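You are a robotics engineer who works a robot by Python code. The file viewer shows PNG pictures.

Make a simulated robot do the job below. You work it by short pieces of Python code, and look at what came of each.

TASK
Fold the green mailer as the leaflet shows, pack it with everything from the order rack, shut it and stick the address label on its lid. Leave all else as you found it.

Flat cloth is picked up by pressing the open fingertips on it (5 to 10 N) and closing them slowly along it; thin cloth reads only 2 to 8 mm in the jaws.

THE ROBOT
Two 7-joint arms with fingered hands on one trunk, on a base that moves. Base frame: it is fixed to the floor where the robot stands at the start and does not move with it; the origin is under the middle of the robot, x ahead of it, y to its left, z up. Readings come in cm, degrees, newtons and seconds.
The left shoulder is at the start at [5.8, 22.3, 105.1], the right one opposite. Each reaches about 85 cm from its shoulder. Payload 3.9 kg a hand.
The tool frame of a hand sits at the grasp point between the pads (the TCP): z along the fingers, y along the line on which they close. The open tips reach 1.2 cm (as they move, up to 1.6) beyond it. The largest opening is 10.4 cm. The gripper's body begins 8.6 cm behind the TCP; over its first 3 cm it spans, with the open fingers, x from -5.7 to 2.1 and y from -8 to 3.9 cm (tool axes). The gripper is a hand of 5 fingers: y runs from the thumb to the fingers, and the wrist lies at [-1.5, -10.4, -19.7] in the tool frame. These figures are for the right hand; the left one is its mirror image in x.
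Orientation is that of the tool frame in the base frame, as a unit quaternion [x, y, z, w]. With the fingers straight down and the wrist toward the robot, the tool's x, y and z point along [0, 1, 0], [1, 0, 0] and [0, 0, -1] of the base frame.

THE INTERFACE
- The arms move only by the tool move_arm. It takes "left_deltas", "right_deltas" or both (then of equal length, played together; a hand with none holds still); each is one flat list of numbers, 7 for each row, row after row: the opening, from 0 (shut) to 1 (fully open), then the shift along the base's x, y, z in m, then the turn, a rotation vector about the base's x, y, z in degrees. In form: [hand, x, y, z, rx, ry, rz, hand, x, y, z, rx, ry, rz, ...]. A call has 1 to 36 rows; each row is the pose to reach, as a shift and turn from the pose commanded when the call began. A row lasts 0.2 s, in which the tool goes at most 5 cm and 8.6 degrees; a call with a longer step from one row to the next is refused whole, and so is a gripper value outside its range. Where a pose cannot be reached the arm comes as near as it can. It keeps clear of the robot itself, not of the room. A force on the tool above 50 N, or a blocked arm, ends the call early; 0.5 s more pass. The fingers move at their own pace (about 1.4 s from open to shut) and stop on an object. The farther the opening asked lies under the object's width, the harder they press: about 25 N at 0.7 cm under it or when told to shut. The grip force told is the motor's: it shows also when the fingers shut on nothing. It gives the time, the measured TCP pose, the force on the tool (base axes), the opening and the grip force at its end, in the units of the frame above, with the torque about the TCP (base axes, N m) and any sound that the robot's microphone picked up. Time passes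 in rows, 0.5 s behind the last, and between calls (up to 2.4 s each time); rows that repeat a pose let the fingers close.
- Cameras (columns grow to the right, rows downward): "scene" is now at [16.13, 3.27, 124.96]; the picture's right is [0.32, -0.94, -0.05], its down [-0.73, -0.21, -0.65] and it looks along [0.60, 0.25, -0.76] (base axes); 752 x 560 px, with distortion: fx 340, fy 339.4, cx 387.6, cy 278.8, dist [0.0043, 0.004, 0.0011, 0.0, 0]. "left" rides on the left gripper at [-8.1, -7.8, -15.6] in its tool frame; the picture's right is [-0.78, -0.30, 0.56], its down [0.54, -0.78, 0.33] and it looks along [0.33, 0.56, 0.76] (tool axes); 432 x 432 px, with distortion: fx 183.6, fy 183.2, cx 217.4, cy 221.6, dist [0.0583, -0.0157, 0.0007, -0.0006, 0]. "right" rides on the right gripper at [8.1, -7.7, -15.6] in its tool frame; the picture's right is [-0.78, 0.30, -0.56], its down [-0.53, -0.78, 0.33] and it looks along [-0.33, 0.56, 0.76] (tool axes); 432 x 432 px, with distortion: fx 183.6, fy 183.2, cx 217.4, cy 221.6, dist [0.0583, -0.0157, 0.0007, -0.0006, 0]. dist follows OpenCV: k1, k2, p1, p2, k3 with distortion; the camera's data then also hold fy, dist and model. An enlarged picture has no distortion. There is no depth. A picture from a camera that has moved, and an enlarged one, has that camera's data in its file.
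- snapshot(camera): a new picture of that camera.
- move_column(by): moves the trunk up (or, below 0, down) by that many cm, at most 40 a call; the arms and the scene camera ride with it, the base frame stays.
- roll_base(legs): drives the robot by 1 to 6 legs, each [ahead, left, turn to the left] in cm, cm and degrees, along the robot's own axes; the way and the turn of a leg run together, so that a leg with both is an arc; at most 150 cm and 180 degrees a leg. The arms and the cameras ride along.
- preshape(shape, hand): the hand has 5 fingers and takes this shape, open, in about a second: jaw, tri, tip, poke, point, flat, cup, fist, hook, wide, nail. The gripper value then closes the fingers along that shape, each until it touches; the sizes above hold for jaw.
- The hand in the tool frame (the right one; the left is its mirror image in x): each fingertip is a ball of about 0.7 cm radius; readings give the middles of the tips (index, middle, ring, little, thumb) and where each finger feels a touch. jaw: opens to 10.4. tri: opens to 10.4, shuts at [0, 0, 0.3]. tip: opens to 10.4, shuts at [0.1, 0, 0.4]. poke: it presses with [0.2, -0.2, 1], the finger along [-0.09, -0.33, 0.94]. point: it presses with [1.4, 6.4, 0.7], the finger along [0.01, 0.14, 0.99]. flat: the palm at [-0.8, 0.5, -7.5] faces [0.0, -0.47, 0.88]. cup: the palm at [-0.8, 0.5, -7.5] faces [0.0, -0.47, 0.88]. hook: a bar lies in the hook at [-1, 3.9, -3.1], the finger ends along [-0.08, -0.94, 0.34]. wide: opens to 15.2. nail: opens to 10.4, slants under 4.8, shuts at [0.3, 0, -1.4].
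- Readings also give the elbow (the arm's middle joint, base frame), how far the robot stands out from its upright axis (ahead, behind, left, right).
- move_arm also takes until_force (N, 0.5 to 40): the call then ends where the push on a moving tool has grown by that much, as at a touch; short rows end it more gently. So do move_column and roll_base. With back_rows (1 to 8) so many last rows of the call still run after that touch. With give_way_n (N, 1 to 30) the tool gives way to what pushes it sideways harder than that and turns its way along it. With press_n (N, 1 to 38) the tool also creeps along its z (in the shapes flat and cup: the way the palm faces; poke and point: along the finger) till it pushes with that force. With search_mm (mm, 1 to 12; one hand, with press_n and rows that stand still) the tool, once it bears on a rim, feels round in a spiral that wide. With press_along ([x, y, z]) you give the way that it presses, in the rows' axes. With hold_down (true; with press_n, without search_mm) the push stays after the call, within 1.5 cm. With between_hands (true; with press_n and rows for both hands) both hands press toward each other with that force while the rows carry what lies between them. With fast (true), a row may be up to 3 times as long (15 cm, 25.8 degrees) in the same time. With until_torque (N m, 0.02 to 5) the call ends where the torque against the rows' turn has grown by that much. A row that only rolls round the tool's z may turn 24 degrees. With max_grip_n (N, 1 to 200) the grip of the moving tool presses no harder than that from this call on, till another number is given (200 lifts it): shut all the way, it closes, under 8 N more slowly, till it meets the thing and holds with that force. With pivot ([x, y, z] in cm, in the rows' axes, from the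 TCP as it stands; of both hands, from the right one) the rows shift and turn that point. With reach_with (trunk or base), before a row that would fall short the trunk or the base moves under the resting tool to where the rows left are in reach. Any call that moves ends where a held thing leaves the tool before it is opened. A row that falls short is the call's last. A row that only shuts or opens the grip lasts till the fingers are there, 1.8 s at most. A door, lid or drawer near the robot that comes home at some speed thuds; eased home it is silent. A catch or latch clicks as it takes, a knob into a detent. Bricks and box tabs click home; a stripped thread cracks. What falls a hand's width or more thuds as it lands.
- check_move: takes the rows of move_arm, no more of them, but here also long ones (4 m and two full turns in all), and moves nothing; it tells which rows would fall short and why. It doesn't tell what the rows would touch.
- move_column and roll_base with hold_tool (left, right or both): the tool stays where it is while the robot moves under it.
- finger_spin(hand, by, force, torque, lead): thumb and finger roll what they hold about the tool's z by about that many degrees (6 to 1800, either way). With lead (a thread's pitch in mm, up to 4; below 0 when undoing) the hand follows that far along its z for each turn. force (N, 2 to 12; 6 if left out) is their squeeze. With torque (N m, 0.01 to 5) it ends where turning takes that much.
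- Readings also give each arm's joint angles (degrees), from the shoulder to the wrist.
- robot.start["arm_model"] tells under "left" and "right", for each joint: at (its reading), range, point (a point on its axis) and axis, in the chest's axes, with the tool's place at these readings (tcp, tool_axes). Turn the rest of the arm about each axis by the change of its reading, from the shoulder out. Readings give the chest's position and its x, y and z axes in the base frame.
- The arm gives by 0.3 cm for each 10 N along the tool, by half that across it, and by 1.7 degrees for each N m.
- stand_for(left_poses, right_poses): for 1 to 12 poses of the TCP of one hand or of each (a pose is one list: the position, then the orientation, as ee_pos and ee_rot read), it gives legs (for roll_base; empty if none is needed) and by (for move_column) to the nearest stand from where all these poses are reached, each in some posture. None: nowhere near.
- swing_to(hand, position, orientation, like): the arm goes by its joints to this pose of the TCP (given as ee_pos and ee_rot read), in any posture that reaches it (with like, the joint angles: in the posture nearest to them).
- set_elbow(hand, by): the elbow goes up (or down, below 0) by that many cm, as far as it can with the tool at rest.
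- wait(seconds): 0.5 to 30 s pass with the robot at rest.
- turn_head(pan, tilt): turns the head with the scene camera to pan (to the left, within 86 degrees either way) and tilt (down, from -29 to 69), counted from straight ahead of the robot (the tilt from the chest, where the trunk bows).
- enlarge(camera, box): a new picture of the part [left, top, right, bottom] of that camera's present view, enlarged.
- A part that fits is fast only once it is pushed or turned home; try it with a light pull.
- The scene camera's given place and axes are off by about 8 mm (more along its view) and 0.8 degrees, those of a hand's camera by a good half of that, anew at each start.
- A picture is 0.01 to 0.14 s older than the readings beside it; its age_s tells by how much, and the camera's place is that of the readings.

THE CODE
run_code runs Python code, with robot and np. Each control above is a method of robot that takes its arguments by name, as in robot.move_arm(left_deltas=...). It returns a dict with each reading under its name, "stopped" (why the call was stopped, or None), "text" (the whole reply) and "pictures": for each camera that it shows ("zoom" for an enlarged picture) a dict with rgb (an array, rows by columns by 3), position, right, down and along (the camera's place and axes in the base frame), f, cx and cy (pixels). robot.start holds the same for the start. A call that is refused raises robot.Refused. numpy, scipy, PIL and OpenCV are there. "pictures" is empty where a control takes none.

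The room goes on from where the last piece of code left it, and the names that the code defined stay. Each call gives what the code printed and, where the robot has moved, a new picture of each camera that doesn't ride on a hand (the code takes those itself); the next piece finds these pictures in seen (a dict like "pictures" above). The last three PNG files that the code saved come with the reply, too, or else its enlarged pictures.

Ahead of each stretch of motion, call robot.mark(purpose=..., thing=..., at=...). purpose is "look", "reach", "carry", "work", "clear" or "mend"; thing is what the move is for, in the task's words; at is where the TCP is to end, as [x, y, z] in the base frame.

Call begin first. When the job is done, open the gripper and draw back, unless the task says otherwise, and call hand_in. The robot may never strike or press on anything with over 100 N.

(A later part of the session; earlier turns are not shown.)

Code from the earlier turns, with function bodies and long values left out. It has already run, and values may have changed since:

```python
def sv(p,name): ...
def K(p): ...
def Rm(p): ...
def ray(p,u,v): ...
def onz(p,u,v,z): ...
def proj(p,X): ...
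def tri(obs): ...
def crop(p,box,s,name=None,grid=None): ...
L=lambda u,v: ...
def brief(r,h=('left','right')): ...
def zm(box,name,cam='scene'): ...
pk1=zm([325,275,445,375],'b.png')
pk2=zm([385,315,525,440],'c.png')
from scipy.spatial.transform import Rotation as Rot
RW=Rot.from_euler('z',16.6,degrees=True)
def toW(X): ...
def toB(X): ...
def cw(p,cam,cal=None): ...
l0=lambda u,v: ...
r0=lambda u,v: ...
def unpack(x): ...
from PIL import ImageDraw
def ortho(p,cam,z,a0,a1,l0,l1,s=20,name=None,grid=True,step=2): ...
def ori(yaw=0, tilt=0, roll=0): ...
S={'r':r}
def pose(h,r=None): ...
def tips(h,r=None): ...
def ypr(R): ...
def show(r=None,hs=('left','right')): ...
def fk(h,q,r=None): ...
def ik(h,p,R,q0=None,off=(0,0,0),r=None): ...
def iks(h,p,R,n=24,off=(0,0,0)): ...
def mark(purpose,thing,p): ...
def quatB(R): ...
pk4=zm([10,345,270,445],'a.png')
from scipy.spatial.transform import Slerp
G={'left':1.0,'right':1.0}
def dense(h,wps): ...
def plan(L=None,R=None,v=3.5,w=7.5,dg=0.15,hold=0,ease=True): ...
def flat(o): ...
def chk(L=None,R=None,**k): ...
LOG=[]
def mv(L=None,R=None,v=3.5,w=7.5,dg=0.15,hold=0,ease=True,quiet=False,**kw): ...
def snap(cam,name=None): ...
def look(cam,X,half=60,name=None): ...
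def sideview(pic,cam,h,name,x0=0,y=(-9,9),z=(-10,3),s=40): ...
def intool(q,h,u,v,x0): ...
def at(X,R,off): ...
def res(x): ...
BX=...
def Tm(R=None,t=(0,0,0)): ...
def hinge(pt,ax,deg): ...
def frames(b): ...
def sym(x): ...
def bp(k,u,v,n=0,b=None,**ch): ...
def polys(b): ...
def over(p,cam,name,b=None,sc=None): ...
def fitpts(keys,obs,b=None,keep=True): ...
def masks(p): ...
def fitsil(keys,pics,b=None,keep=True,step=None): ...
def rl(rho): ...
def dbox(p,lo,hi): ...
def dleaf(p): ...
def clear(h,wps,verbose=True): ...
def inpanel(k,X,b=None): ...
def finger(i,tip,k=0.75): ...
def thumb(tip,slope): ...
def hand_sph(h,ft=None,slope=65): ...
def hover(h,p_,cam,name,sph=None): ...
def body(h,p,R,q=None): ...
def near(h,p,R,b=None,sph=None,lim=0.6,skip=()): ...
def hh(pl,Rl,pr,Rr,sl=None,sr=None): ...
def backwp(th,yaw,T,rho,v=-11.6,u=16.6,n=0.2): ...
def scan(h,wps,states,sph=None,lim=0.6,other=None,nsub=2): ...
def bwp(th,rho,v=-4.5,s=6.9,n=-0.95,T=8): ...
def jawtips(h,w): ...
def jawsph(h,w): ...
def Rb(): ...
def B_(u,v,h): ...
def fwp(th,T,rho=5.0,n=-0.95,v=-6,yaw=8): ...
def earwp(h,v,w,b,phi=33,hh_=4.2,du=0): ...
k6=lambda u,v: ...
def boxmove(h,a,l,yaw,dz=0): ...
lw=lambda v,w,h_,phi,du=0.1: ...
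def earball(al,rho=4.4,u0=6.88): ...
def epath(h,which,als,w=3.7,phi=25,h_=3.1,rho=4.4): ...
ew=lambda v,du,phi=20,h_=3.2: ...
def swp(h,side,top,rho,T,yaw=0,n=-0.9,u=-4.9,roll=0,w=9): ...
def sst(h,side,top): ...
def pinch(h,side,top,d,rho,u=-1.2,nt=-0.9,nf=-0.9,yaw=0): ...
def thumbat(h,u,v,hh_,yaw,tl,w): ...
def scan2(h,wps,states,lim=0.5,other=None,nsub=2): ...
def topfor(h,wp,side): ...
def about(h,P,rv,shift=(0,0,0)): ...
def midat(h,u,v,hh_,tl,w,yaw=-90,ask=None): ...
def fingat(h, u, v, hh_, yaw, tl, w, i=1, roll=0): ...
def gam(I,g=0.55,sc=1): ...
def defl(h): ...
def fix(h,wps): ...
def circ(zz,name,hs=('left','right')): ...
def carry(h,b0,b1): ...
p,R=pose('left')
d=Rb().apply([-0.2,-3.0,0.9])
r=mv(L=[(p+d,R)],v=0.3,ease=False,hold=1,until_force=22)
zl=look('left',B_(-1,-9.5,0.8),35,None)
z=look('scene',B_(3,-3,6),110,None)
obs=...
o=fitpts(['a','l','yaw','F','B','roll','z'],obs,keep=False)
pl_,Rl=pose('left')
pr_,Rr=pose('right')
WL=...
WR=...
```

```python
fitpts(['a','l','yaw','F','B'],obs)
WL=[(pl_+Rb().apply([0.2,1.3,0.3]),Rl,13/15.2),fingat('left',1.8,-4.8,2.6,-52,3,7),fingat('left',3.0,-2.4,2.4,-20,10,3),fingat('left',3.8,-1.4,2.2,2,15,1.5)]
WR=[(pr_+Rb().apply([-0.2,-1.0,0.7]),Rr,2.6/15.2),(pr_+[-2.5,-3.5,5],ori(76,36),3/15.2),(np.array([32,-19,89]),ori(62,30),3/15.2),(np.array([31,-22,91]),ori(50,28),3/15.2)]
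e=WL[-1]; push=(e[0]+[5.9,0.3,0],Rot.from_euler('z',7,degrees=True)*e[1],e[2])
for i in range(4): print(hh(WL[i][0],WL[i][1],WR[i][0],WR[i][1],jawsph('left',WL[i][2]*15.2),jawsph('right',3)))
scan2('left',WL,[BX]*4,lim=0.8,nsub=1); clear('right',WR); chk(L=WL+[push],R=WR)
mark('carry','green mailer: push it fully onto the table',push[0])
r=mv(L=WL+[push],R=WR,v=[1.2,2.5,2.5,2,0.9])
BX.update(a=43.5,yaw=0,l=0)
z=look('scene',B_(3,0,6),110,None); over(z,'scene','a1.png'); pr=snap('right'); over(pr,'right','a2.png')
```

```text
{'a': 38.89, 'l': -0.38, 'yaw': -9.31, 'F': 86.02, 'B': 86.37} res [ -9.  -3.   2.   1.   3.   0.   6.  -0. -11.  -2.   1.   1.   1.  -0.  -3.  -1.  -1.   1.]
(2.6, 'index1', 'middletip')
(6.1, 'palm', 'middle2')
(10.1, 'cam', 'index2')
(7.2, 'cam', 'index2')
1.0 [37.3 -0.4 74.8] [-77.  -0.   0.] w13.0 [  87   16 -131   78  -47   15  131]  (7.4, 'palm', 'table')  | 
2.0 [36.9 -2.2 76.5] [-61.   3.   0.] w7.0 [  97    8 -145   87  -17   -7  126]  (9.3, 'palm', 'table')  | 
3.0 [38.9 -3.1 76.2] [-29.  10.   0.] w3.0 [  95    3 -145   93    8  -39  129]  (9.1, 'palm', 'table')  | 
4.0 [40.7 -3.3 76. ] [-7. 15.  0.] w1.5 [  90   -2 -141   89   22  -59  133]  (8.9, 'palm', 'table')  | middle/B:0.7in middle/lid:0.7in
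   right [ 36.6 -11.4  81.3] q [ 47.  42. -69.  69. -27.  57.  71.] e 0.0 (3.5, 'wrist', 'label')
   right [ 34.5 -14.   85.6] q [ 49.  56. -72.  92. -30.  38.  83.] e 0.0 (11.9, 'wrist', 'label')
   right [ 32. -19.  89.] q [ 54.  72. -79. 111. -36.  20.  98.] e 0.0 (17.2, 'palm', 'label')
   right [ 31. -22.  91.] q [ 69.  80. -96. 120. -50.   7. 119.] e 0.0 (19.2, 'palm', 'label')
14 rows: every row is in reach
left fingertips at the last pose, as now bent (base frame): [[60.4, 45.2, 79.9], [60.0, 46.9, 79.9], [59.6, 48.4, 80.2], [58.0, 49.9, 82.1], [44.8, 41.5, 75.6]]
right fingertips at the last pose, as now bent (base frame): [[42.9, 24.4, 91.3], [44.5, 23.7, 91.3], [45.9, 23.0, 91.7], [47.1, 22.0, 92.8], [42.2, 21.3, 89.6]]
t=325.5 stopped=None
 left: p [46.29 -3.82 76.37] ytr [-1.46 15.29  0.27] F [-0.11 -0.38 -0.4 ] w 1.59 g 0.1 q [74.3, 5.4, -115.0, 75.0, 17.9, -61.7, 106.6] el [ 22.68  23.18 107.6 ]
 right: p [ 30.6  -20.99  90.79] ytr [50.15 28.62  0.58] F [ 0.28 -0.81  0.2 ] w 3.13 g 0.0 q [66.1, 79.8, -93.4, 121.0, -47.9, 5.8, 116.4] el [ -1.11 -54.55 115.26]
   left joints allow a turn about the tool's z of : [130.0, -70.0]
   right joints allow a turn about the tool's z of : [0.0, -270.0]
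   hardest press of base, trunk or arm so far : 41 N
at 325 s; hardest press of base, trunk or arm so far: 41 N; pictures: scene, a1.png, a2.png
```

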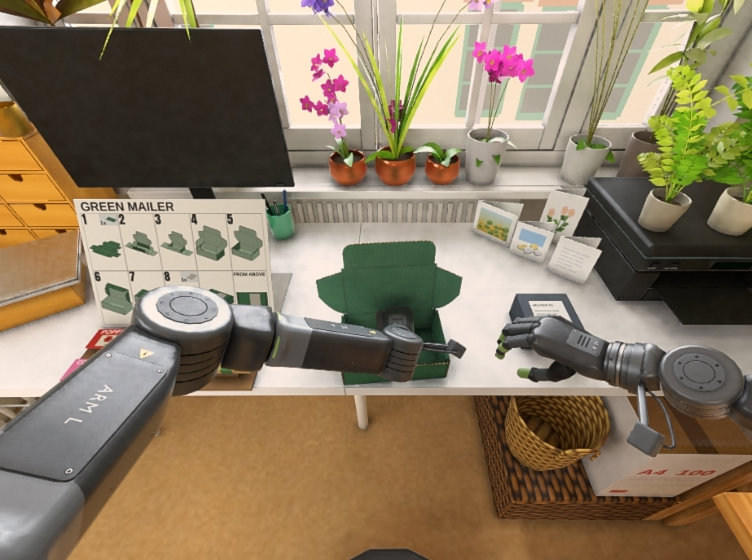

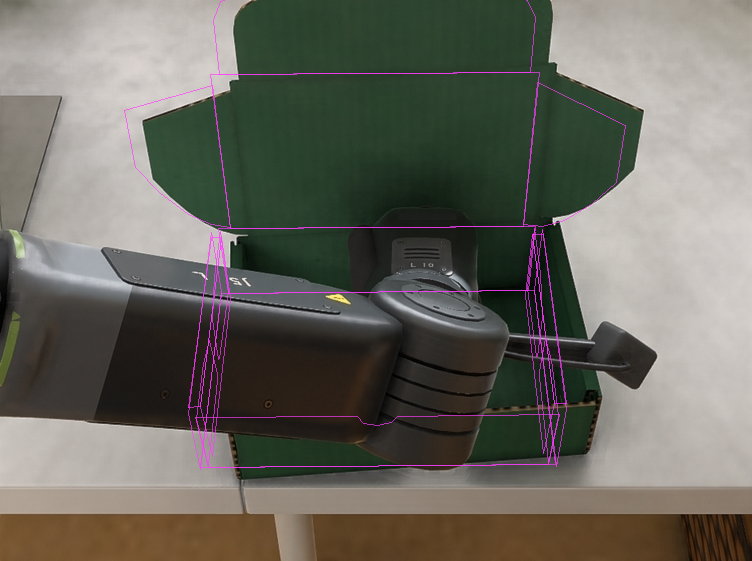

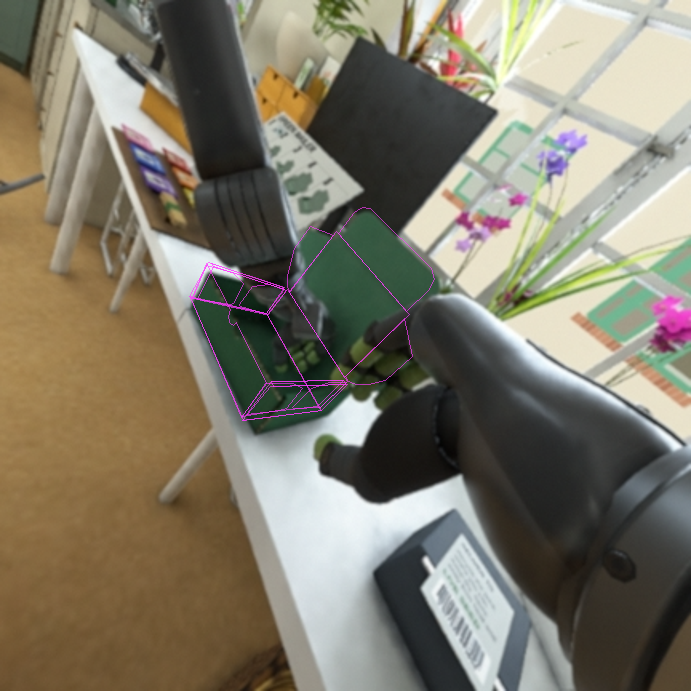

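```python
obs=[(z,'scene','OL',(-6.85,11),(242,479)),(z,'scene','OR',(-6.85,-11),(587,453)),(z,'scene','OR',(-6.85,-17.4),(598,399)),(z,'scene','lid',(26.25,-9.78),(549,64)),(z,'scene','lid',(26.25,9.78),(238,82)),
(z,'scene','WL',(23.5,15.28),(143,123)),(z,'scene','WR',(23.5,-15.28),(642,112))]
fitpts(['a','l','yaw','B'],obs)
for n_ in ('pk1','pk2','pk4','ps2','ps4','pd4'):
    p_=globals()[n_]; print(n_,p_['rgb'].shape,toW(p_['position']).round(1),RW.inv().apply(p_['along']).round(2),p_['f'])
sv(pk1,'a1.png'); sv(pk2,'a2.png'); sv(pk4,'a3.png')
```

```text
{'a': 43.57, 'l': -1.65, 'yaw': 4.0, 'B': 86.32} res [ -7.   0.   1.   1.   3.  -2.   7.  -0. -10.  -1.  -2.  -1.   1.   1.]
pk1 (561, 752, 3) [ 13.8   7.8 127.1] [ 0.44  0.68 -0.58] 1905.9
pk2 (561, 752, 3) [ 13.8   7.8 127.1] [ 0.44  0.68 -0.58] 1526.9
pk4 (561, 752, 3) [  9.9  -0.1 138.8] [ 0.72 -0.   -0.69] 999.0
ps2 (560, 752, 3) [ 13.8   7.8 127.1] [ 0.44  0.68 -0.58] 340.0
ps4 (560, 752, 3) [  9.9  -0.1 138.8] [ 0.72 -0.   -0.69] 340.0
pd4 (561, 752, 3) [  9.9  -0.1 138.8] [ 0.72 -0.   -0.69] 2116.0
at 325 s; hardest press of base, trunk or arm so far: 41 N; pictures: a1.png, a2.png, a3.png
```

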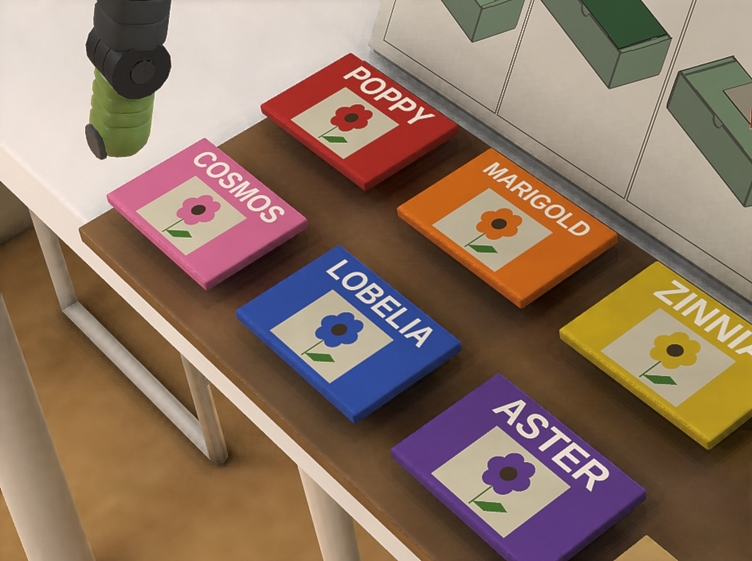

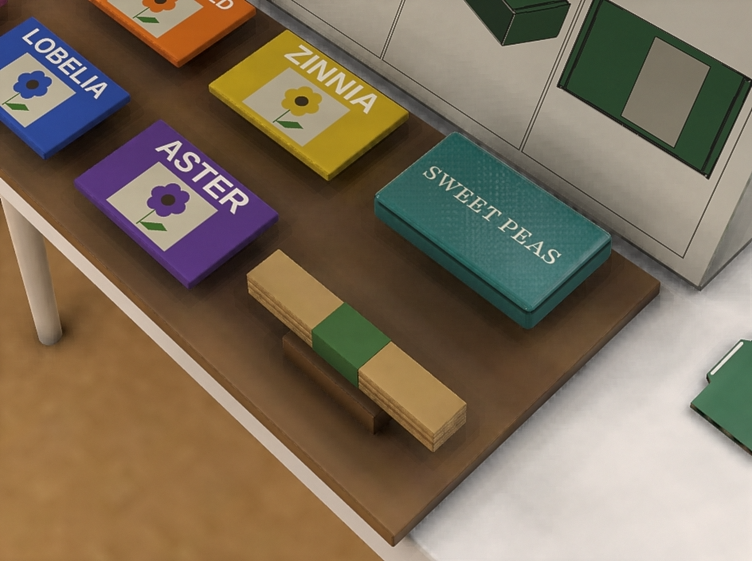

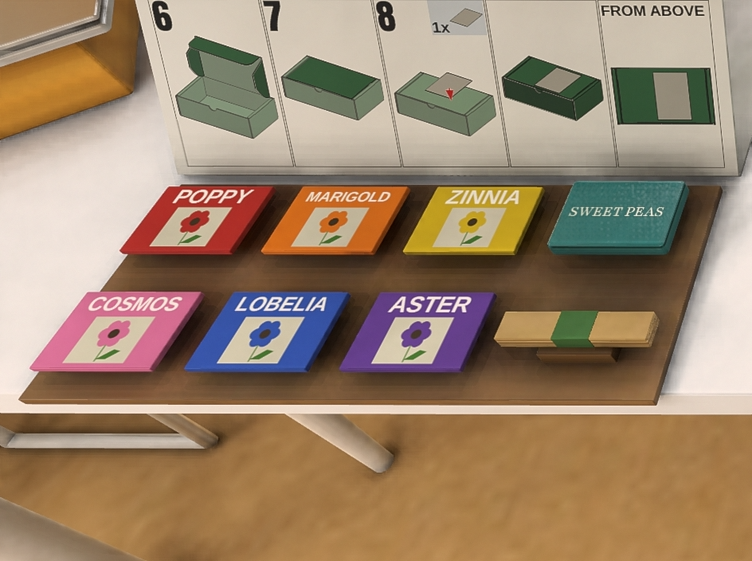

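```python
pr1=look('right',np.array([43,40,77.]),36,None); gam(pr1['rgb'],0.8,2).save('a1.png'); print(cw(pr1,'right')['position'],pr1['f'])
ortho(pk4,'scene',77.0,33,53,24,74,s=15,name='a2.png'); ortho(pk2,'scene',77.0,33,53,24,56,s=24,name='a3.png')
```

```text
[ 16.1  -26.8  100.61] 1131.5
at 325 s; hardest press of base, trunk or arm so far: 41 N; pictures: a1.png, a2.png, a3.png
```

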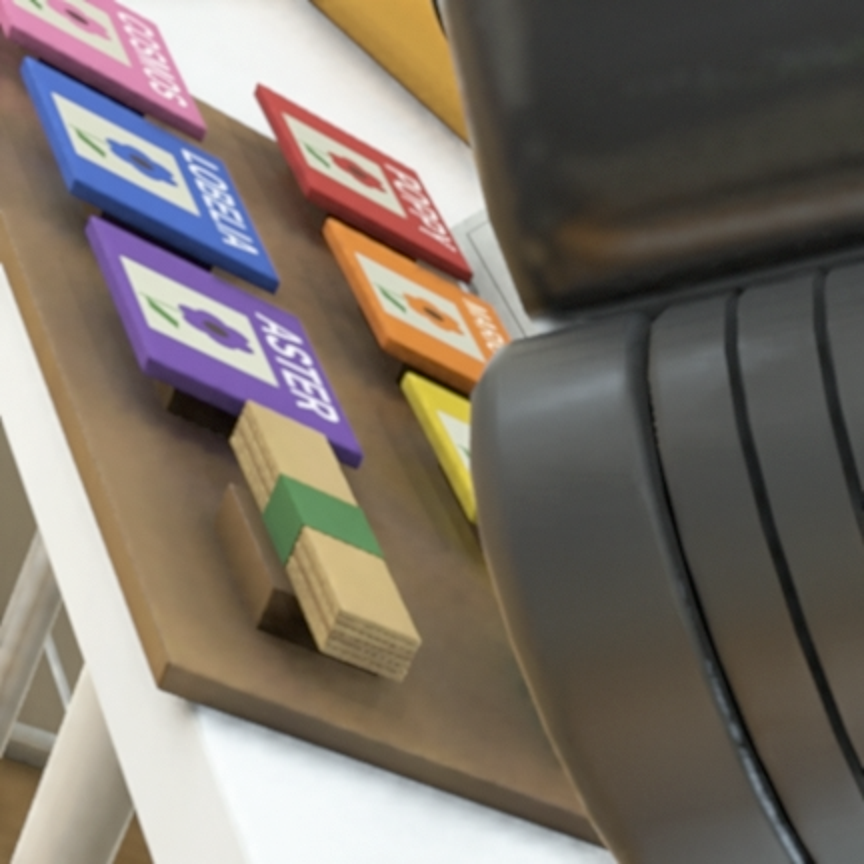

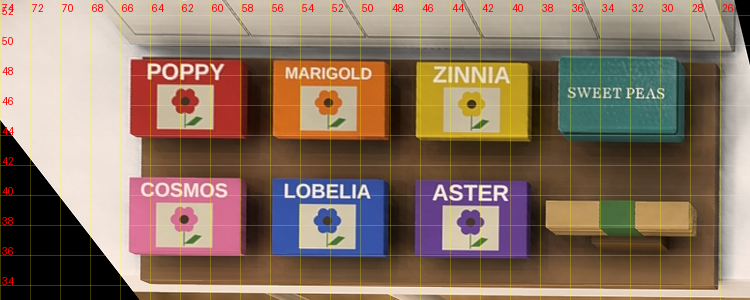

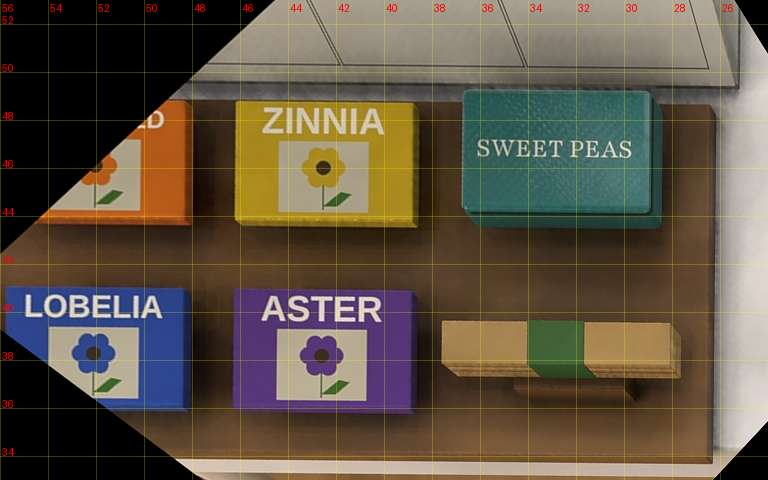

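```python
q1,q2,q4,qr=cw(pk1,'scene'),cw(pk2,'scene'),cw(pk4,'scene'),cw(pr1,'right')
hf=lambda u,v:((u+.5)/2-.5,(v+.5)/2-.5)
PT={'aster fl':[(q2,168,200),(q1,507,473),(q4,416,334),(qr,*hf(215,327))],'lobelia':[(q1,340,330),(q2,32,84),(q4,264,334),(qr,*hf(142,163))],'poppy':[(q1,352,118),(q4,195,222),(qr,*hf(357,171))],
'marigold':[(q1,499,224),(q4,334,222),(qr,*hf(434,312))],'cosmos':[(q1,198,209),(q4,114,333),(qr,*hf(77,17))],
'ast nl':[(q2,75,181),(q4,342,366),(qr,*hf(90,217))],'ast nr':[(q2,190,281),(q4,462,368),(qr,*hf(150,360))],'ast fr':[(q2,279,212),(q4,493,293),(qr,*hf(362,450))],'ast fr bot':[(q2,278,219),(qr,*hf(358,468))],
'b nl':[(q2,247,273),(q4,496,332),(qr,*hf(247,400))],'b fl':[(q2,279,249),(q4,505,311),(qr,*hf(326,433))],'b fr':[(q2,466,404),(q4,655,313),(qr,*hf(421,640))],'b nr':[(q2,433,434),(qr,*hf(337,607))],'b nr bot':[(q2,433,452),(qr,*hf(322,650))],
'rack':[(q2,393,539),(q4,656,402),(qr,*hf(170,663))],'rack bot':[(q2,393,546),(qr,*hf(161,687))],'ped':[(q2,375,434),(qr,*hf(258,626))]}
for k,o in PT.items():
    X,e=tri(o); print(k,X.round(2),np.array(e).round().tolist())
```

```text
aster fl [38.62 43.23 76.12] [[-0.0, -0.0], [1.0, 0.0], [0.0, -0.0], [-1.0, -0.0]]
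lobelia [38.75 52.92 76.1 ] [[-1.0, -1.0], [0.0, -0.0], [2.0, -1.0], [-2.0, -0.0]]
poppy [46.74 62.35 76.22] [[-0.0, -0.0], [1.0, -1.0], [-1.0, -0.0]]
marigold [46.65 52.71 76.21] [[0.0, -0.0], [0.0, -1.0], [-1.0, -0.0]]
cosmos [38.84 62.55 76.16] [[0.0, -0.0], [0.0, -1.0], [-1.0, -0.0]]
ast nl [36.52 46.91 76.08] [[1.0, -0.0], [-1.0, 1.0], [1.0, 0.0]]
ast nr [36.49 39.49 75.98] [[0.0, 2.0], [-1.0, -0.0], [0.0, 0.0]]
ast fr [41.37 39.42 76.17] [[-2.0, 0.0], [1.0, -1.0], [-0.0, -0.0]]
ast fr bot [41.46 39.49 75.65] [[0.0, -0.0], [-1.0, -0.0]]
b nl [38.18 37.8  76.73] [[2.0, -2.0], [-1.0, 4.0], [3.0, 1.0]]
b fl [39.8  37.73 76.79] [[-0.0, -1.0], [1.0, -0.0], [-1.0, -0.0]]
b fr [39.66 28.15 76.72] [[1.0, 1.0], [-0.0, -1.0], [-2.0, -0.0]]
b nr [37.92 28.23 76.69] [[-0.0, 0.0], [0.0, 0.0]]
b nr bot [37.96 28.22 75.56] [[0.0, -0.0], [-0.0, -0.0]]
rack [35.   27.43 74.31] [[2.0, 1.0], [-1.0, -1.0], [-2.0, -0.0]]
rack bot [35.11 27.58 73.63] [[1.0, -1.0], [-1.0, -0.0]]
ped [37.5  30.59 74.47] [[0.0, -0.0], [-0.0, -0.0]]
at 325 s; hardest press of base, trunk or arm so far: 41 N; pictures: none, as the robot has not moved
```

```python
IT={'ASTER':(38.95,43.2,75.8,4.9),'LOBELIA':(39.05,52.9,75.8,4.9),'COSMOS':(39.15,62.5,75.8,4.9),'ZINNIA':(46.85,43.1,75.8,4.9),'MARIGOLD':(46.95,52.7,75.8,4.9),'POPPY':(47.05,62.35,75.8,4.9),'tin':(46.8,33.2,76.1,5.1),'bundle':(38.87,33.0,76.1,1.7)}
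for nm,px in(('tin nl',(374,197)),('tin fl',(453,130)),('tin fr',(612,233)),('tin nr',(530,313))): print(nm,onz(q2,*px,76.8).round(2))
print('tin nr bot',onz(q2,529,330,75.5).round(2)); print([onz(q2,*px,76.05).round(2) for px in((209,88),(288,28),(409,114),(328,173))])
print(robot.start['arm_model']['left']['range'])
q0=np.array([40,10,-60,90,0,-60,40.])
for sh in((0,0),(7,9),(7,13),(4,13)):
    print(sh)
    for nm,P in(('POPPY',(47,62,76.2)),('COSMOS',(39,62,76.2)),('tin',(46.8,33,76.2)),('boxR',(43.7,-6.3,75)),('boxR hi',(42,-6.3,84)),('boxL',(43,2,75))):
        q,e,_=ik('left',np.array(P)-[sh[0],sh[1],0],ori(2,0),q0); print('  ',nm,q.round(),round(e,1))
```

```text
tin nl [44.36 36.8  76.8 ]
tin fl [49.37 36.88 76.8 ]
tin fr [49.45 29.08 76.8 ]
tin nr [44.29 28.98 76.8 ]
tin nr bot [44.44 29.08 75.5 ]
[array([44.32, 46.77, 76.05]), array([49.56, 46.91, 76.05]), array([49.31, 39.27, 76.05]), array([44.43, 39.47, 76.05])]
[[-66.0, 170.0], [-23.0, 147.0], [-147.0, 147.0], [2.0, 144.0], [-164.0, 164.0], [-115.0, 115.0], [-172.0, 172.0]]
(0, 0)
   POPPY [ 60.  40.  -5.   7.  57. -46. -56.] 1.6
   COSMOS [ 29.  50.  -3.  45.  67. -53. -38.] 0.0
   tin [ 37.  43. -42.  79.  37. -52.  28.] 0.0
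   boxR [ 40.  -4. -54.  68.  -2. -73.  56.] 0.0
   boxR hi [ 43.  -3. -52.  83.   1. -89.  53.] 0.0
   boxL [ 36.   9. -51.  82.   3. -74.  52.] 0.0
(7, 9)
   POPPY [ 22.  56. -20.  68.  65. -44.  -8.] 0.0
   COSMOS [ -5.  57.   4.  84.  61. -46.  -7.] 0.0
   tin [ 28.  43. -44. 100.  23. -63.  46.] 0.0
   boxR [ 36. -14. -60.  67. -10. -79.  64.] 0.0
   boxR hi [ 39. -14. -58.  82.  -8. -95.  60.] 0.0
   boxL [ 31.  -1. -57.  85.  -8. -82.  60.] 0.0
(7, 13)
   POPPY [ 25.  61. -35.  76.  62. -39.   7.] 0.0
   COSMOS [ 31.  80. -63.  91.  56. -22.  32.] 0.0
   tin [ 29.  37. -44. 100.  18. -68.  48.] 0.0
   boxR [ 39. -21. -61.  56. -10. -76.  67.] 0.0
   boxR hi [ 41. -21. -59.  72.  -9. -92.  62.] 0.0
   boxL [ 33.  -7. -58.  78.  -9. -82.  62.] 0.0
(4, 13)
   POPPY [ 29.  54. -29.  68.  59. -44.   0.] 0.0
   COSMOS [ 29.  75. -55.  86.  62. -27.  23.] 0.0
   tin [ 32.  34. -44.  94.  20. -66.  45.] 0.0
   boxR [ 49. -21. -69.  48.   2. -72.  72.] 0.0
   boxR hi [ 46. -21. -58.  66.  -5. -88.  62.] 0.0
   boxL [ 37.  -8. -57.  71.  -7. -78.  61.] 0.0
at 325 s; hardest press of base, trunk or arm so far: 41 N; pictures: none, as the robot has not moved
```

```python
WL=[(np.array([44.3,-3.6,78.5]),ori(0,10),2.5/15.2),(np.array([42,-2.5,84.5]),ori(0,5),4/15.2),(np.array([37,5,87]),ori(0,3),5.5/15.2),(np.array([33.5,15,86]),ori(0,0),6.4/15.2)]
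WR=[(np.array([30.6,-23,91]),ori(45,28),3/15.2),(np.array([30.5,-27,91.5]),ori(36,28),3/15.2),(np.array([30.3,-31,92]),ori(27,28),3/15.2),(np.array([30,-34,92]),ori(20,28),3/15.2)]
scan2('left',WL,[BX]*4,lim=0.8); clear('right',WR); chk(L=WL,R=WR)
mark('reach','seed packets on the order rack',WL[-1][0])
r=mv(L=WL,R=WR,v=[2,3,4,4])
r=robot.roll_base(legs=[[6,6,0]]); S['r']=r; show(r); print(r['robot x, y, heading'],toW(np.r_[r['robot x, y, heading'][:2],0]))
pl=snap('left','a2.png'); z=look('scene',np.array([43,46,76.]),110,'a1.png')
```

```text
0.5 [45.3 -3.7 77.4]  w2.0   (10.3, 'palm', 'table')  | 
1.0 [44.3 -3.6 78.5] [-0. 10.  0.] w2.5 [  78    8 -113   81   26  -65  103]  (11.4, 'palm', 'table')  | 
1.5 [43.2 -3.  81.5]  w3.2   (14.3, 'palm', 'table')  | 
2.0 [42.  -2.5 84.5] [0. 5. 0.] w4.0 [  85   13 -109   92   37  -70   99]  (17.3, 'palm', 'table')  | 
2.5 [39.5  1.2 85.8]  w4.8   (18.5, 'palm', 'table')  | 
3.0 [37.  5. 87.] [0. 3. 0.] w5.5 [  89   27 -110  112   37  -74  100]  (19.7, 'palm', 'table')  | 
3.5 [35.2 10.  86.5]  w6.0   (19.2, 'palm', 'rack')  | 
4.0 [33.5 15.  86. ] [ 0. -0.  0.] w6.4 [  90   46 -115  123   34  -67   95]  (16.1, 'palm', 'rack')  | 
   right [ 30.6 -23.   91. ] q [  90.   82. -119.  123.  -42.   -1.  114.] e 0.0 (19.2, 'palm', 'label')
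   right [ 30.5 -27.   91.5] q [ 101.   88. -131.  126.  -20.   -6.   93.] e 0.0 (19.1, 'palm', 'label')
   right [ 30.3 -31.   92. ] q [  96.   94. -124.  127.   -8.  -10.   83.] e 0.0 (19.9, 'palm', 'label')
   right [ 30. -34.  92.] q [  96.   98. -125.  128.   -9.  -13.   84.] e 0.0 (20.3, 'palm', 'label')
10 rows: every row is in reach
left fingertips at the last pose, as now bent (base frame): [[36.9, 58.0, 85.6], [36.4, 59.6, 85.6], [36.0, 61.2, 86.0], [35.8, 62.8, 87.2], [33.9, 57.7, 85.7]]
right fingertips at the last pose, as now bent (base frame): [[47.3, 11.7, 92.7], [48.3, 10.4, 92.7], [49.2, 8.9, 93.1], [49.7, 7.5, 94.2], [44.4, 8.8, 90.7]]
t=328.6 stopped=None
 left: p [33.53 15.12 86.21] ytr [0.55 0.12 0.23] F [-0.3  0.4  0.1] w 6.3 g 0.0 q [90.6, 45.3, -114.3, 122.6, 35.2, -68.4, 95.5] el [ 16.51  43.86 116.95]
 right: p [ 30.09 -34.2   92.07] ytr [20.02 28.   -0.04] F [-0.54  1.    0.  ] w 3.13 g 0.2 q [103.1, 99.0, -130.3, 127.3, -1.6, -12.1, 76.4] el [-11.3  -55.34 116.59]
   left joints allow a turn about the tool's z of : [50.0, -100.0]
   right joints allow a turn about the tool's z of : [110.0, -10.0]
   hardest press of base, trunk or arm so far : 41 N
t=330.4 stopped=None
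 left: p [39.59 21.07 86.13] ytr [0.55 0.12 0.23] F [-0.06 -0.19  0.6 ] w 6.33 g 0.1 q [90.6, 45.2, -114.2, 122.5, 35.2, -68.4, 95.5] el [ 22.15  49.83 116.88]
 right: p [ 35.98 -28.11  92.02] ytr [20.04 28.05 -0.15] F [-0.52  0.36  0.6 ] w 3.13 g 0.0 q [103.1, 99.1, -130.3, 127.4, -1.6, -12.2, 76.3] el [ -5.02 -49.48 116.28]
   hardest press of base, trunk or arm so far : 41 N
[2.08, 38.37, 16.4] [-3.91  5.63  0.  ]
at 330 s; hardest press of base, trunk or arm so far: 41 N; pictures: scene, a2.png, a1.png
```

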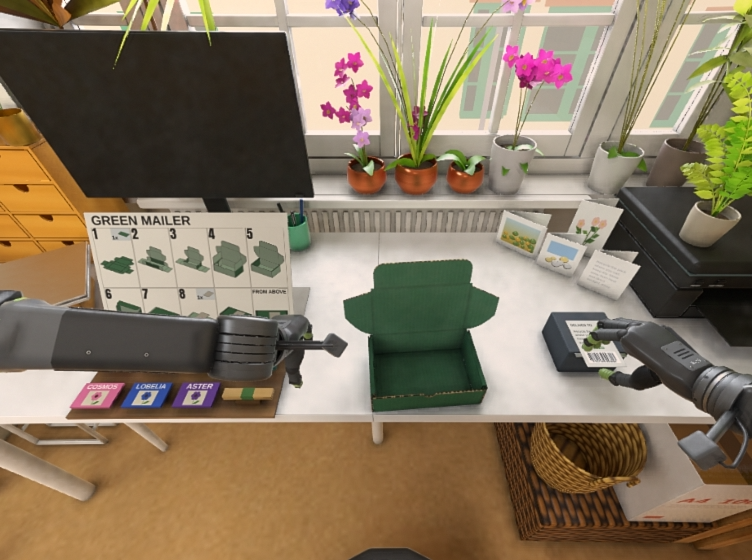

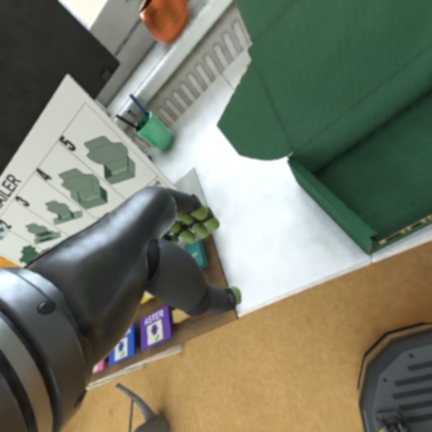

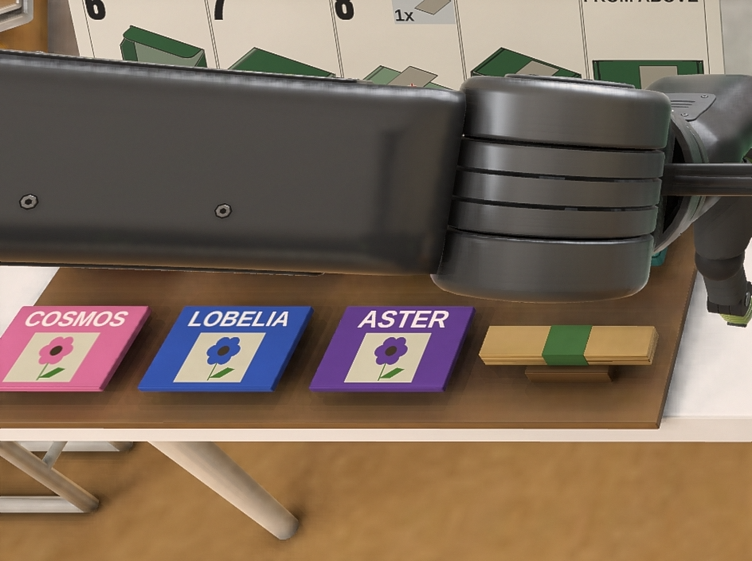

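```python
qz=cw(z,'scene'); print([onz(qz,*px,76.05).round(2) for px in((391,351),(223,351),(56,351),(309,387),(345,305),(475,308),(444,388))])
zb=look('scene',B_(2,0,7),95,None); over(zb,'scene','a1.png'); zc=look('scene',B_(0,0,2),68,None); gam(zc['rgb'],0.6).save('a2.png')
zl=look('left',np.array([39,43,76.]),40,None); sv(zl,'a3.png'); ql=cw(zl,'left')
```

```text
[array([38.59, 43.27, 76.05]), array([38.68, 52.99, 76.05]), array([38.77, 62.66, 76.05]), array([36.46, 47.04, 76.05]), array([41.54, 47.17, 76.05]), array([41.27, 39.35, 76.05]), array([36.33, 39.39, 76.05])]
at 330 s; hardest press of base, trunk or arm so far: 41 N; pictures: a1.png, a2.png, a3.png
```

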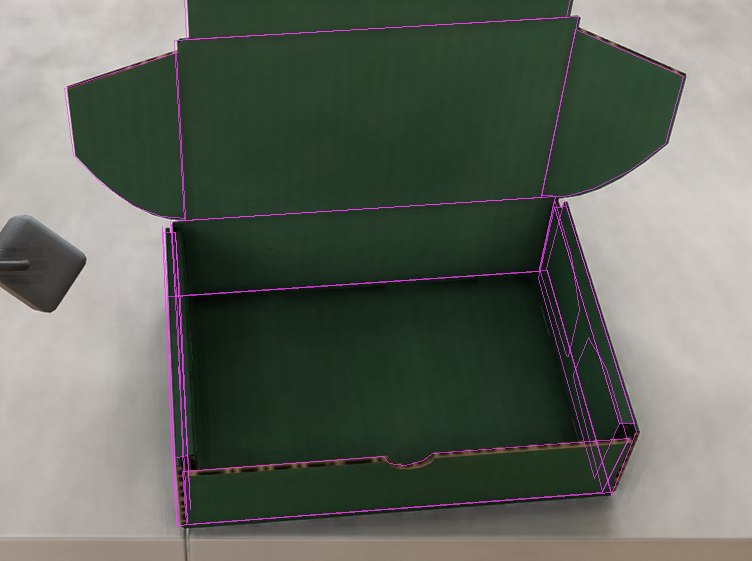

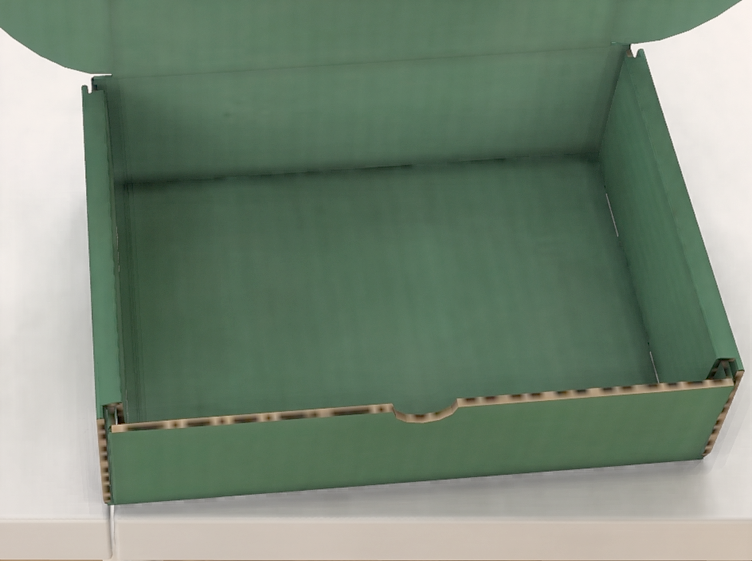

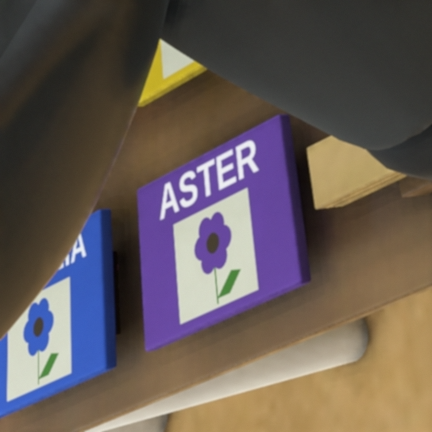

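```python
for k,a_,b_ in(('flower',(391,351),(213,243)),('fl',(345,305),(138,187)),('fr',(475,308),(281,114)),('nr',(444,388),(303,281)),('nl',(309,387),(146,350)),('lob',(223,351),(38,327))):
    X,e=tri([(qz,*a_),(ql,*b_)]); print(k,X.round(2),np.array(e).round().tolist())
def smooth(h,via,vmax=4.6,v0=1.2,v1=0.7,acc=1.1,rad=4.0,start=None):
    # via: list of (p,R,g); returns rows along the corner-rounded polyline
    pts=[start or (*pose(h),G[h])]+list(via); P=[np.array(x[0],float) for x in pts]; n=len(P); C=[];U=[]
    def add(p,u): C.append(p);U.append(u)
    add(P[0],0)
    for i in range(1,n-1):
        a=P[i-1]-P[i]; b=P[i+1]-P[i]; la,lb=np.linalg.norm(a),np.linalg.norm(b); ra=min(rad,la*(0.5 if i>1 else .7)); rb=min(rad,lb*(0.5 if i<n-2 else .7))
        for t in np.linspace(0,1,12): add(P[i]+(1-t)**2*a/la*ra+t*t*b/lb*rb,i-(1-t)**2*ra/la+t*t*rb/lb)
    add(P[-1],n-1); C=np.array(C);U=np.array(U); sl=Slerp(np.arange(n),Rot.concatenate([x[1] for x in pts])); Rs=sl(np.clip(U,0,n-1))
    ds=np.maximum(np.linalg.norm(np.diff(C,axis=0),axis=1),np.degrees((Rs[1:]*Rs[:-1].inv()).magnitude())*vmax/7.6)+1e-6; s_=np.r_[0,np.cumsum(ds)]
    for N in range(1,80):
        st=np.minimum(vmax,np.minimum(v0+acc*np.arange(N),v1+acc*np.arange(N)[::-1]))
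        if st.sum()>=s_[-1]: break
    ss=np.cumsum(st)/st.sum()*s_[-1]; out=[]
    for x in ss:
        u=float(np.clip(np.interp(x,s_,U),0,n-1)); out.append((np.array([np.interp(x,s_,C[:,k]) for k in range(3)]),sl(u),float(np.interp(u,np.arange(n),[y[2] for y in pts]))))
    return out
def rows2(h,rows):
    p0,R0_=pose(h); return np.array([[g,*(RW.apply(p-p0)/100),*RW.apply((R*R0_.inv()).as_rotvec(degrees=True))] for p,R,g in rows])
def play(L=None,R=None,check=False,quiet=False,**kw):
    W={k:list(x) for k,x in(('left',L),('right',R)) if x}; n=max(len(x) for x in W.values()); assert n<=36,n
    for x in W.values(): x+=[x[-1]]*(n-len(x))
    o={k+'_deltas':rows2(k,x) for k,x in W.items()}
    if check: print(n,'rows:',robot.check_move(**flat(o))['text'].split('fingertips')[0][:600]); return
    r=robot.move_arm(**flat(o),**kw); S['r']=r; LOG.append(r)
    for k,x in W.items(): G[k]=float(x[-1][2])
    if not quiet: show(r,list(W))
    return r
def pickpath(nm,zt=83.5,start=None):
    a,l,zc_,w=IT[nm]; R=ori(0.4,0); g=(w+1.45)/15.2; P=np.array([a,l-0.5,zc_+0.3])
    return P,R,g
P,R,g=pickpath('ASTER'); via=[(P+[0,-1,7],R,g),(P+[0,0,2.2],R,g)]
rows=smooth('left',via); print(len(rows)); clear('left',rows[::3]); play(L=rows,check=True)
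```

```text
flower [38.37 43.04 76.38] [[0.0, 1.0], [-1.0, -1.0]]
fl [41.44 47.11 76.07] [[0.0, 1.0], [-2.0, -2.0]]
fr [41.09 39.17 76.37] [[0.0, 0.0], [-0.0, -0.0]]
nr [36.15 39.19 76.39] [[0.0, 0.0], [-0.0, -0.0]]
nl [36.27 46.82 76.32] [[0.0, 1.0], [-1.0, -1.0]]
lob [38.5  52.76 76.3 ] [[0.0, 1.0], [-1.0, -1.0]]
9
   left [39.6 22.2 86. ] q [  91.   47. -115.  123.   35.  -67.   95.] e 0.0 (14.3, 'palm', 'rack')
   left [39.2 32.1 84.5] q [  92.   64. -119.  122.   32.  -54.   84.] e 0.0 (12.8, 'palm', 'rack')
   left [39.  42.1 80.7] q [  90.   75. -124.  112.   32.  -36.   73.] e 0.0 (9.0, 'palm', 'rack')
9 rows: every row is in reach
left
at 330 s; hardest press of base, trunk or arm so far: 41 N; pictures: scene
```

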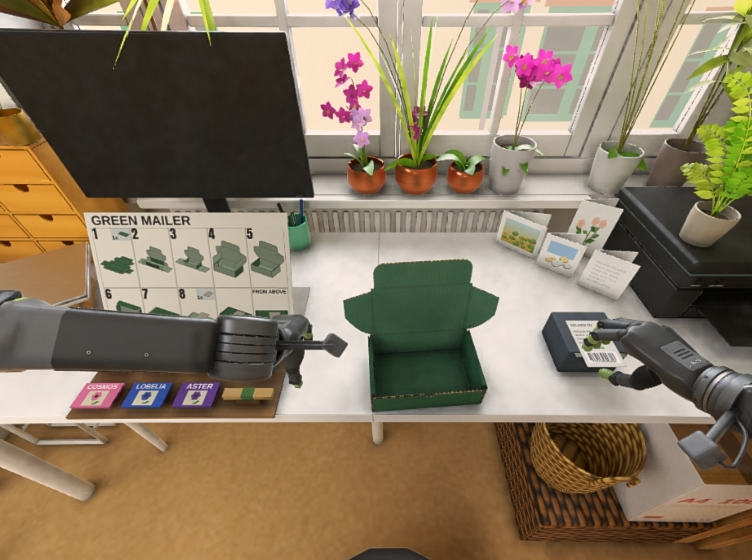

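```python
mark('reach','ASTER seed packet',P)
r=play(L=rows)
zl=look('left',np.array([39,43,76.5]),60,None); ql=cw(zl,'left'); I=gam(zl['rgb'],0.8,1.8); D=ImageDraw.Draw(I,'RGBA')
for zt_,c in((76.05,'red'),):
    uv=[tuple((proj(ql,np.array([38.95+da,43.2+dl_,zt_]))[0]+.5)*1.8) for da,dl_ in((-2.45,-3.7),(-2.45,3.7),(2.45,3.7),(2.45,-3.7))]; D.line(uv+uv[:1],fill=c)
for x in tips('left'):
    u,v=proj(ql,x)[0]*1.8; rr=1.8*0.7*ql['f']/((x-ql['position'])@ql['along']); D.ellipse([u-rr,v-rr,u+rr,v+rr],outline=(255,255,0,160))
I.save('a1.png'); print(tips('left').round(2))
```

```text
t=332.7 stopped=None
 left: p [38.76 42.75 78.61] ytr [ 0.49 -0.    0.  ] F [-0.21 -0.35 -0.5 ] w 6.33 g 0.1 q [85.1, 73.4, -122.0, 108.9, 27.9, -34.3, 75.7] el [  8.97  58.76 116.25]
   left joints allow a turn about the tool's z of : [20.0, -140.0]
   hardest press of base, trunk or arm so far : 41 N
[[42.67 42.14 78.24]
 [42.64 43.9  78.27]
 [42.68 45.59 78.63]
 [42.91 47.07 79.85]
 [34.8  42.68 78.36]]
at 333 s; hardest press of base, trunk or arm so far: 41 N; pictures: scene, a1.png
```

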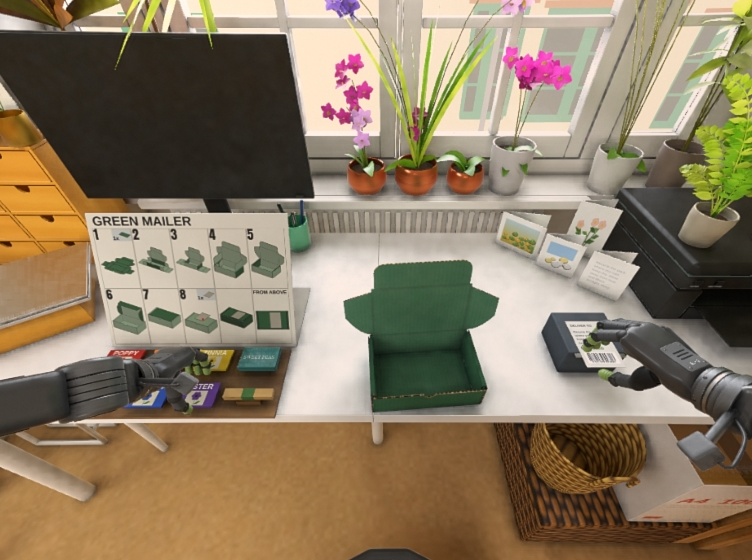

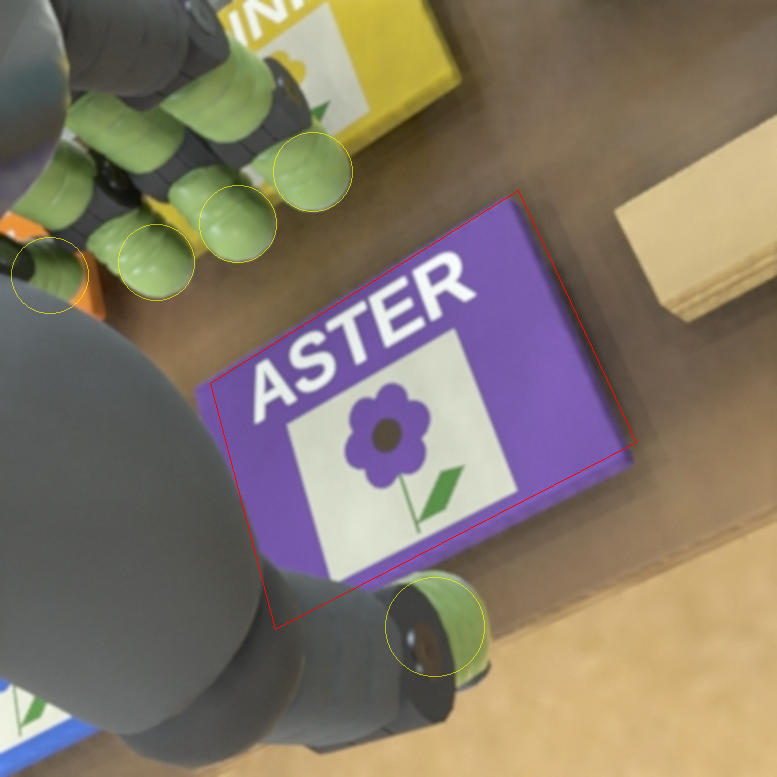

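```python
k18=lambda u,v:((u+.5)/1.8-.5,(v+.5)/1.8-.5)
X,e=tri([(ql,*k18(386,436)),(qz,391,351),(qr,*hf(215,327)),(q2,168,200)]); print(X.round(2),e)
X,e=tri([(ql,*k18(386,436)),(qz,391,351)]); print(X.round(2),e)
P=np.array([38.85,42.8,76.1])
rows=smooth('left',[(P,R,g)],v0=1.0,v1=0.6)+[(P,R,3.5/15.2)]*2
mark('reach','ASTER seed packet',P)
r=play(L=rows,max_grip_n=10)
zl=look('left',np.array([39,43,76.]),60,None); gam(zl['rgb'],0.8,1.8).save('a1.png'); print(tips('left').round(2))
zr=look('right',np.array([39,43,76.]),20,None); gam(zr['rgb'],0.8,1.5).save('a2.png')
```

```text
[38.65 43.39 76.03] [array([ 4.6, -3.9]), array([-1.6, -0.9]), array([-1.6,  0.2]), array([-2.1, -1.5])]
[39.25 44.2  74.64] [array([ 1.4, -3. ]), array([-1.9,  1.1])]
t=335.9 stopped=None
 left: p [39.06 42.66 75.77] ytr [ 0.49 -0.    0.  ] F [0.11 0.38 0.9 ] w 3.21 g 0.5 q [79.6, 70.7, -120.4, 105.4, 22.3, -32.5, 81.1] el [ 10.07  58.49 114.61]
   left_mean force : [-0.46, -0.07, 0.5]
   left_touch : [None, None, [3.02, 2.57, -0.72], [3.99, 2.47, -0.53], [0.23, -2.21, -1.31]]
   right_mean force : [-0.04, 0.1, 0.11]
   left joints allow a turn about the tool's z of : [20.0, -140.0]
   hardest press of base, trunk or arm so far : 41 N
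[[41.3  42.03 75.27]
 [41.32 43.78 75.35]
 [41.77 45.43 75.76]
 [41.25 46.86 76.9 ]
 [36.94 42.57 75.57]]
at 336 s; hardest press of base, trunk or arm so far: 41 N; pictures: scene, a1.png, a2.png
```

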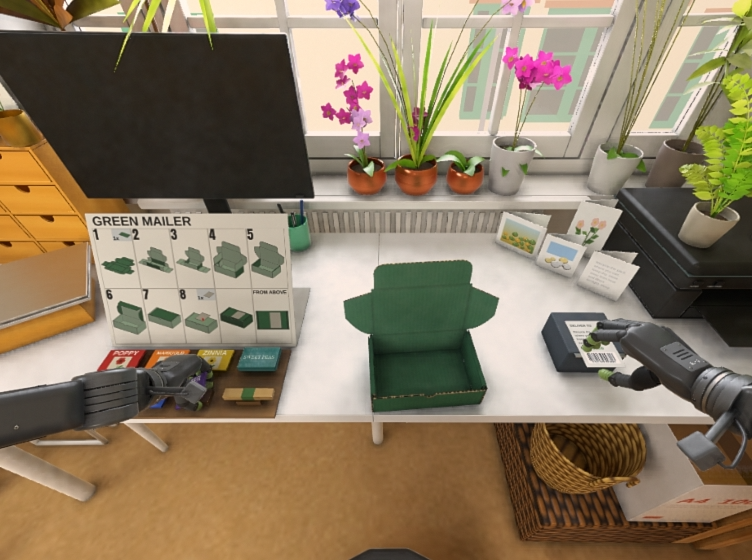

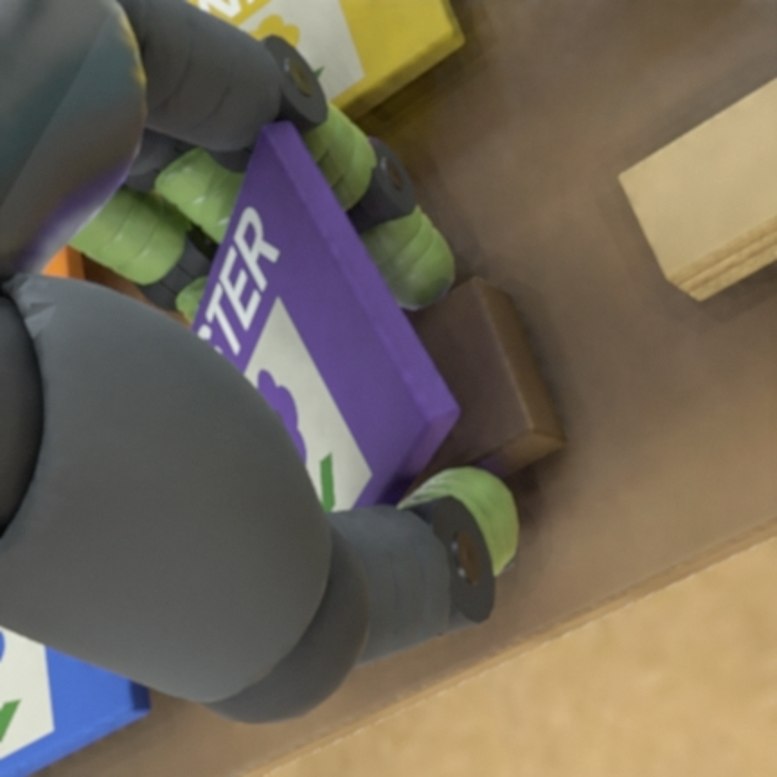

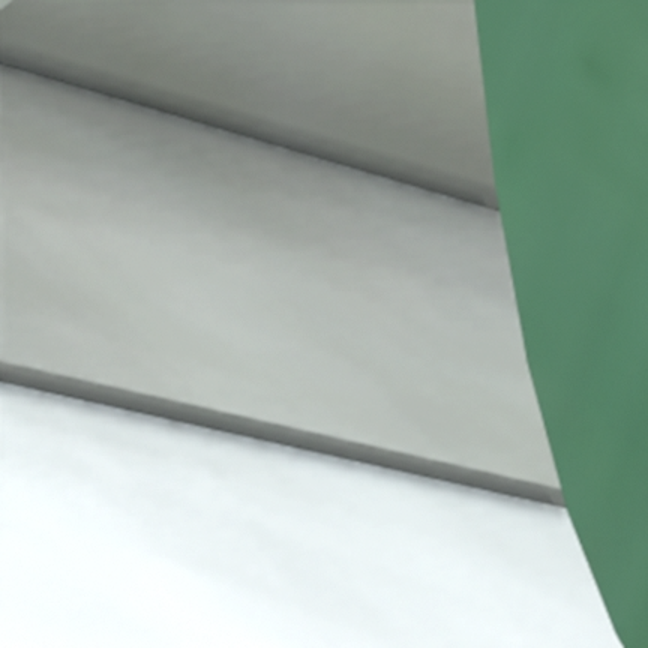

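```python
zs=look('scene',np.array([39,43,77.]),40,None); gam(zs['rgb'],0.8).save('a1.png'); qs=cw(zs,'scene'); ql=cw(zl,'left')
pl=snap('left'); gam(pl['rgb'],0.8,1.8).save('a2.png')
```

```text
at 336 s; hardest press of base, trunk or arm so far: 41 N; pictures: a1.png, a2.png
```

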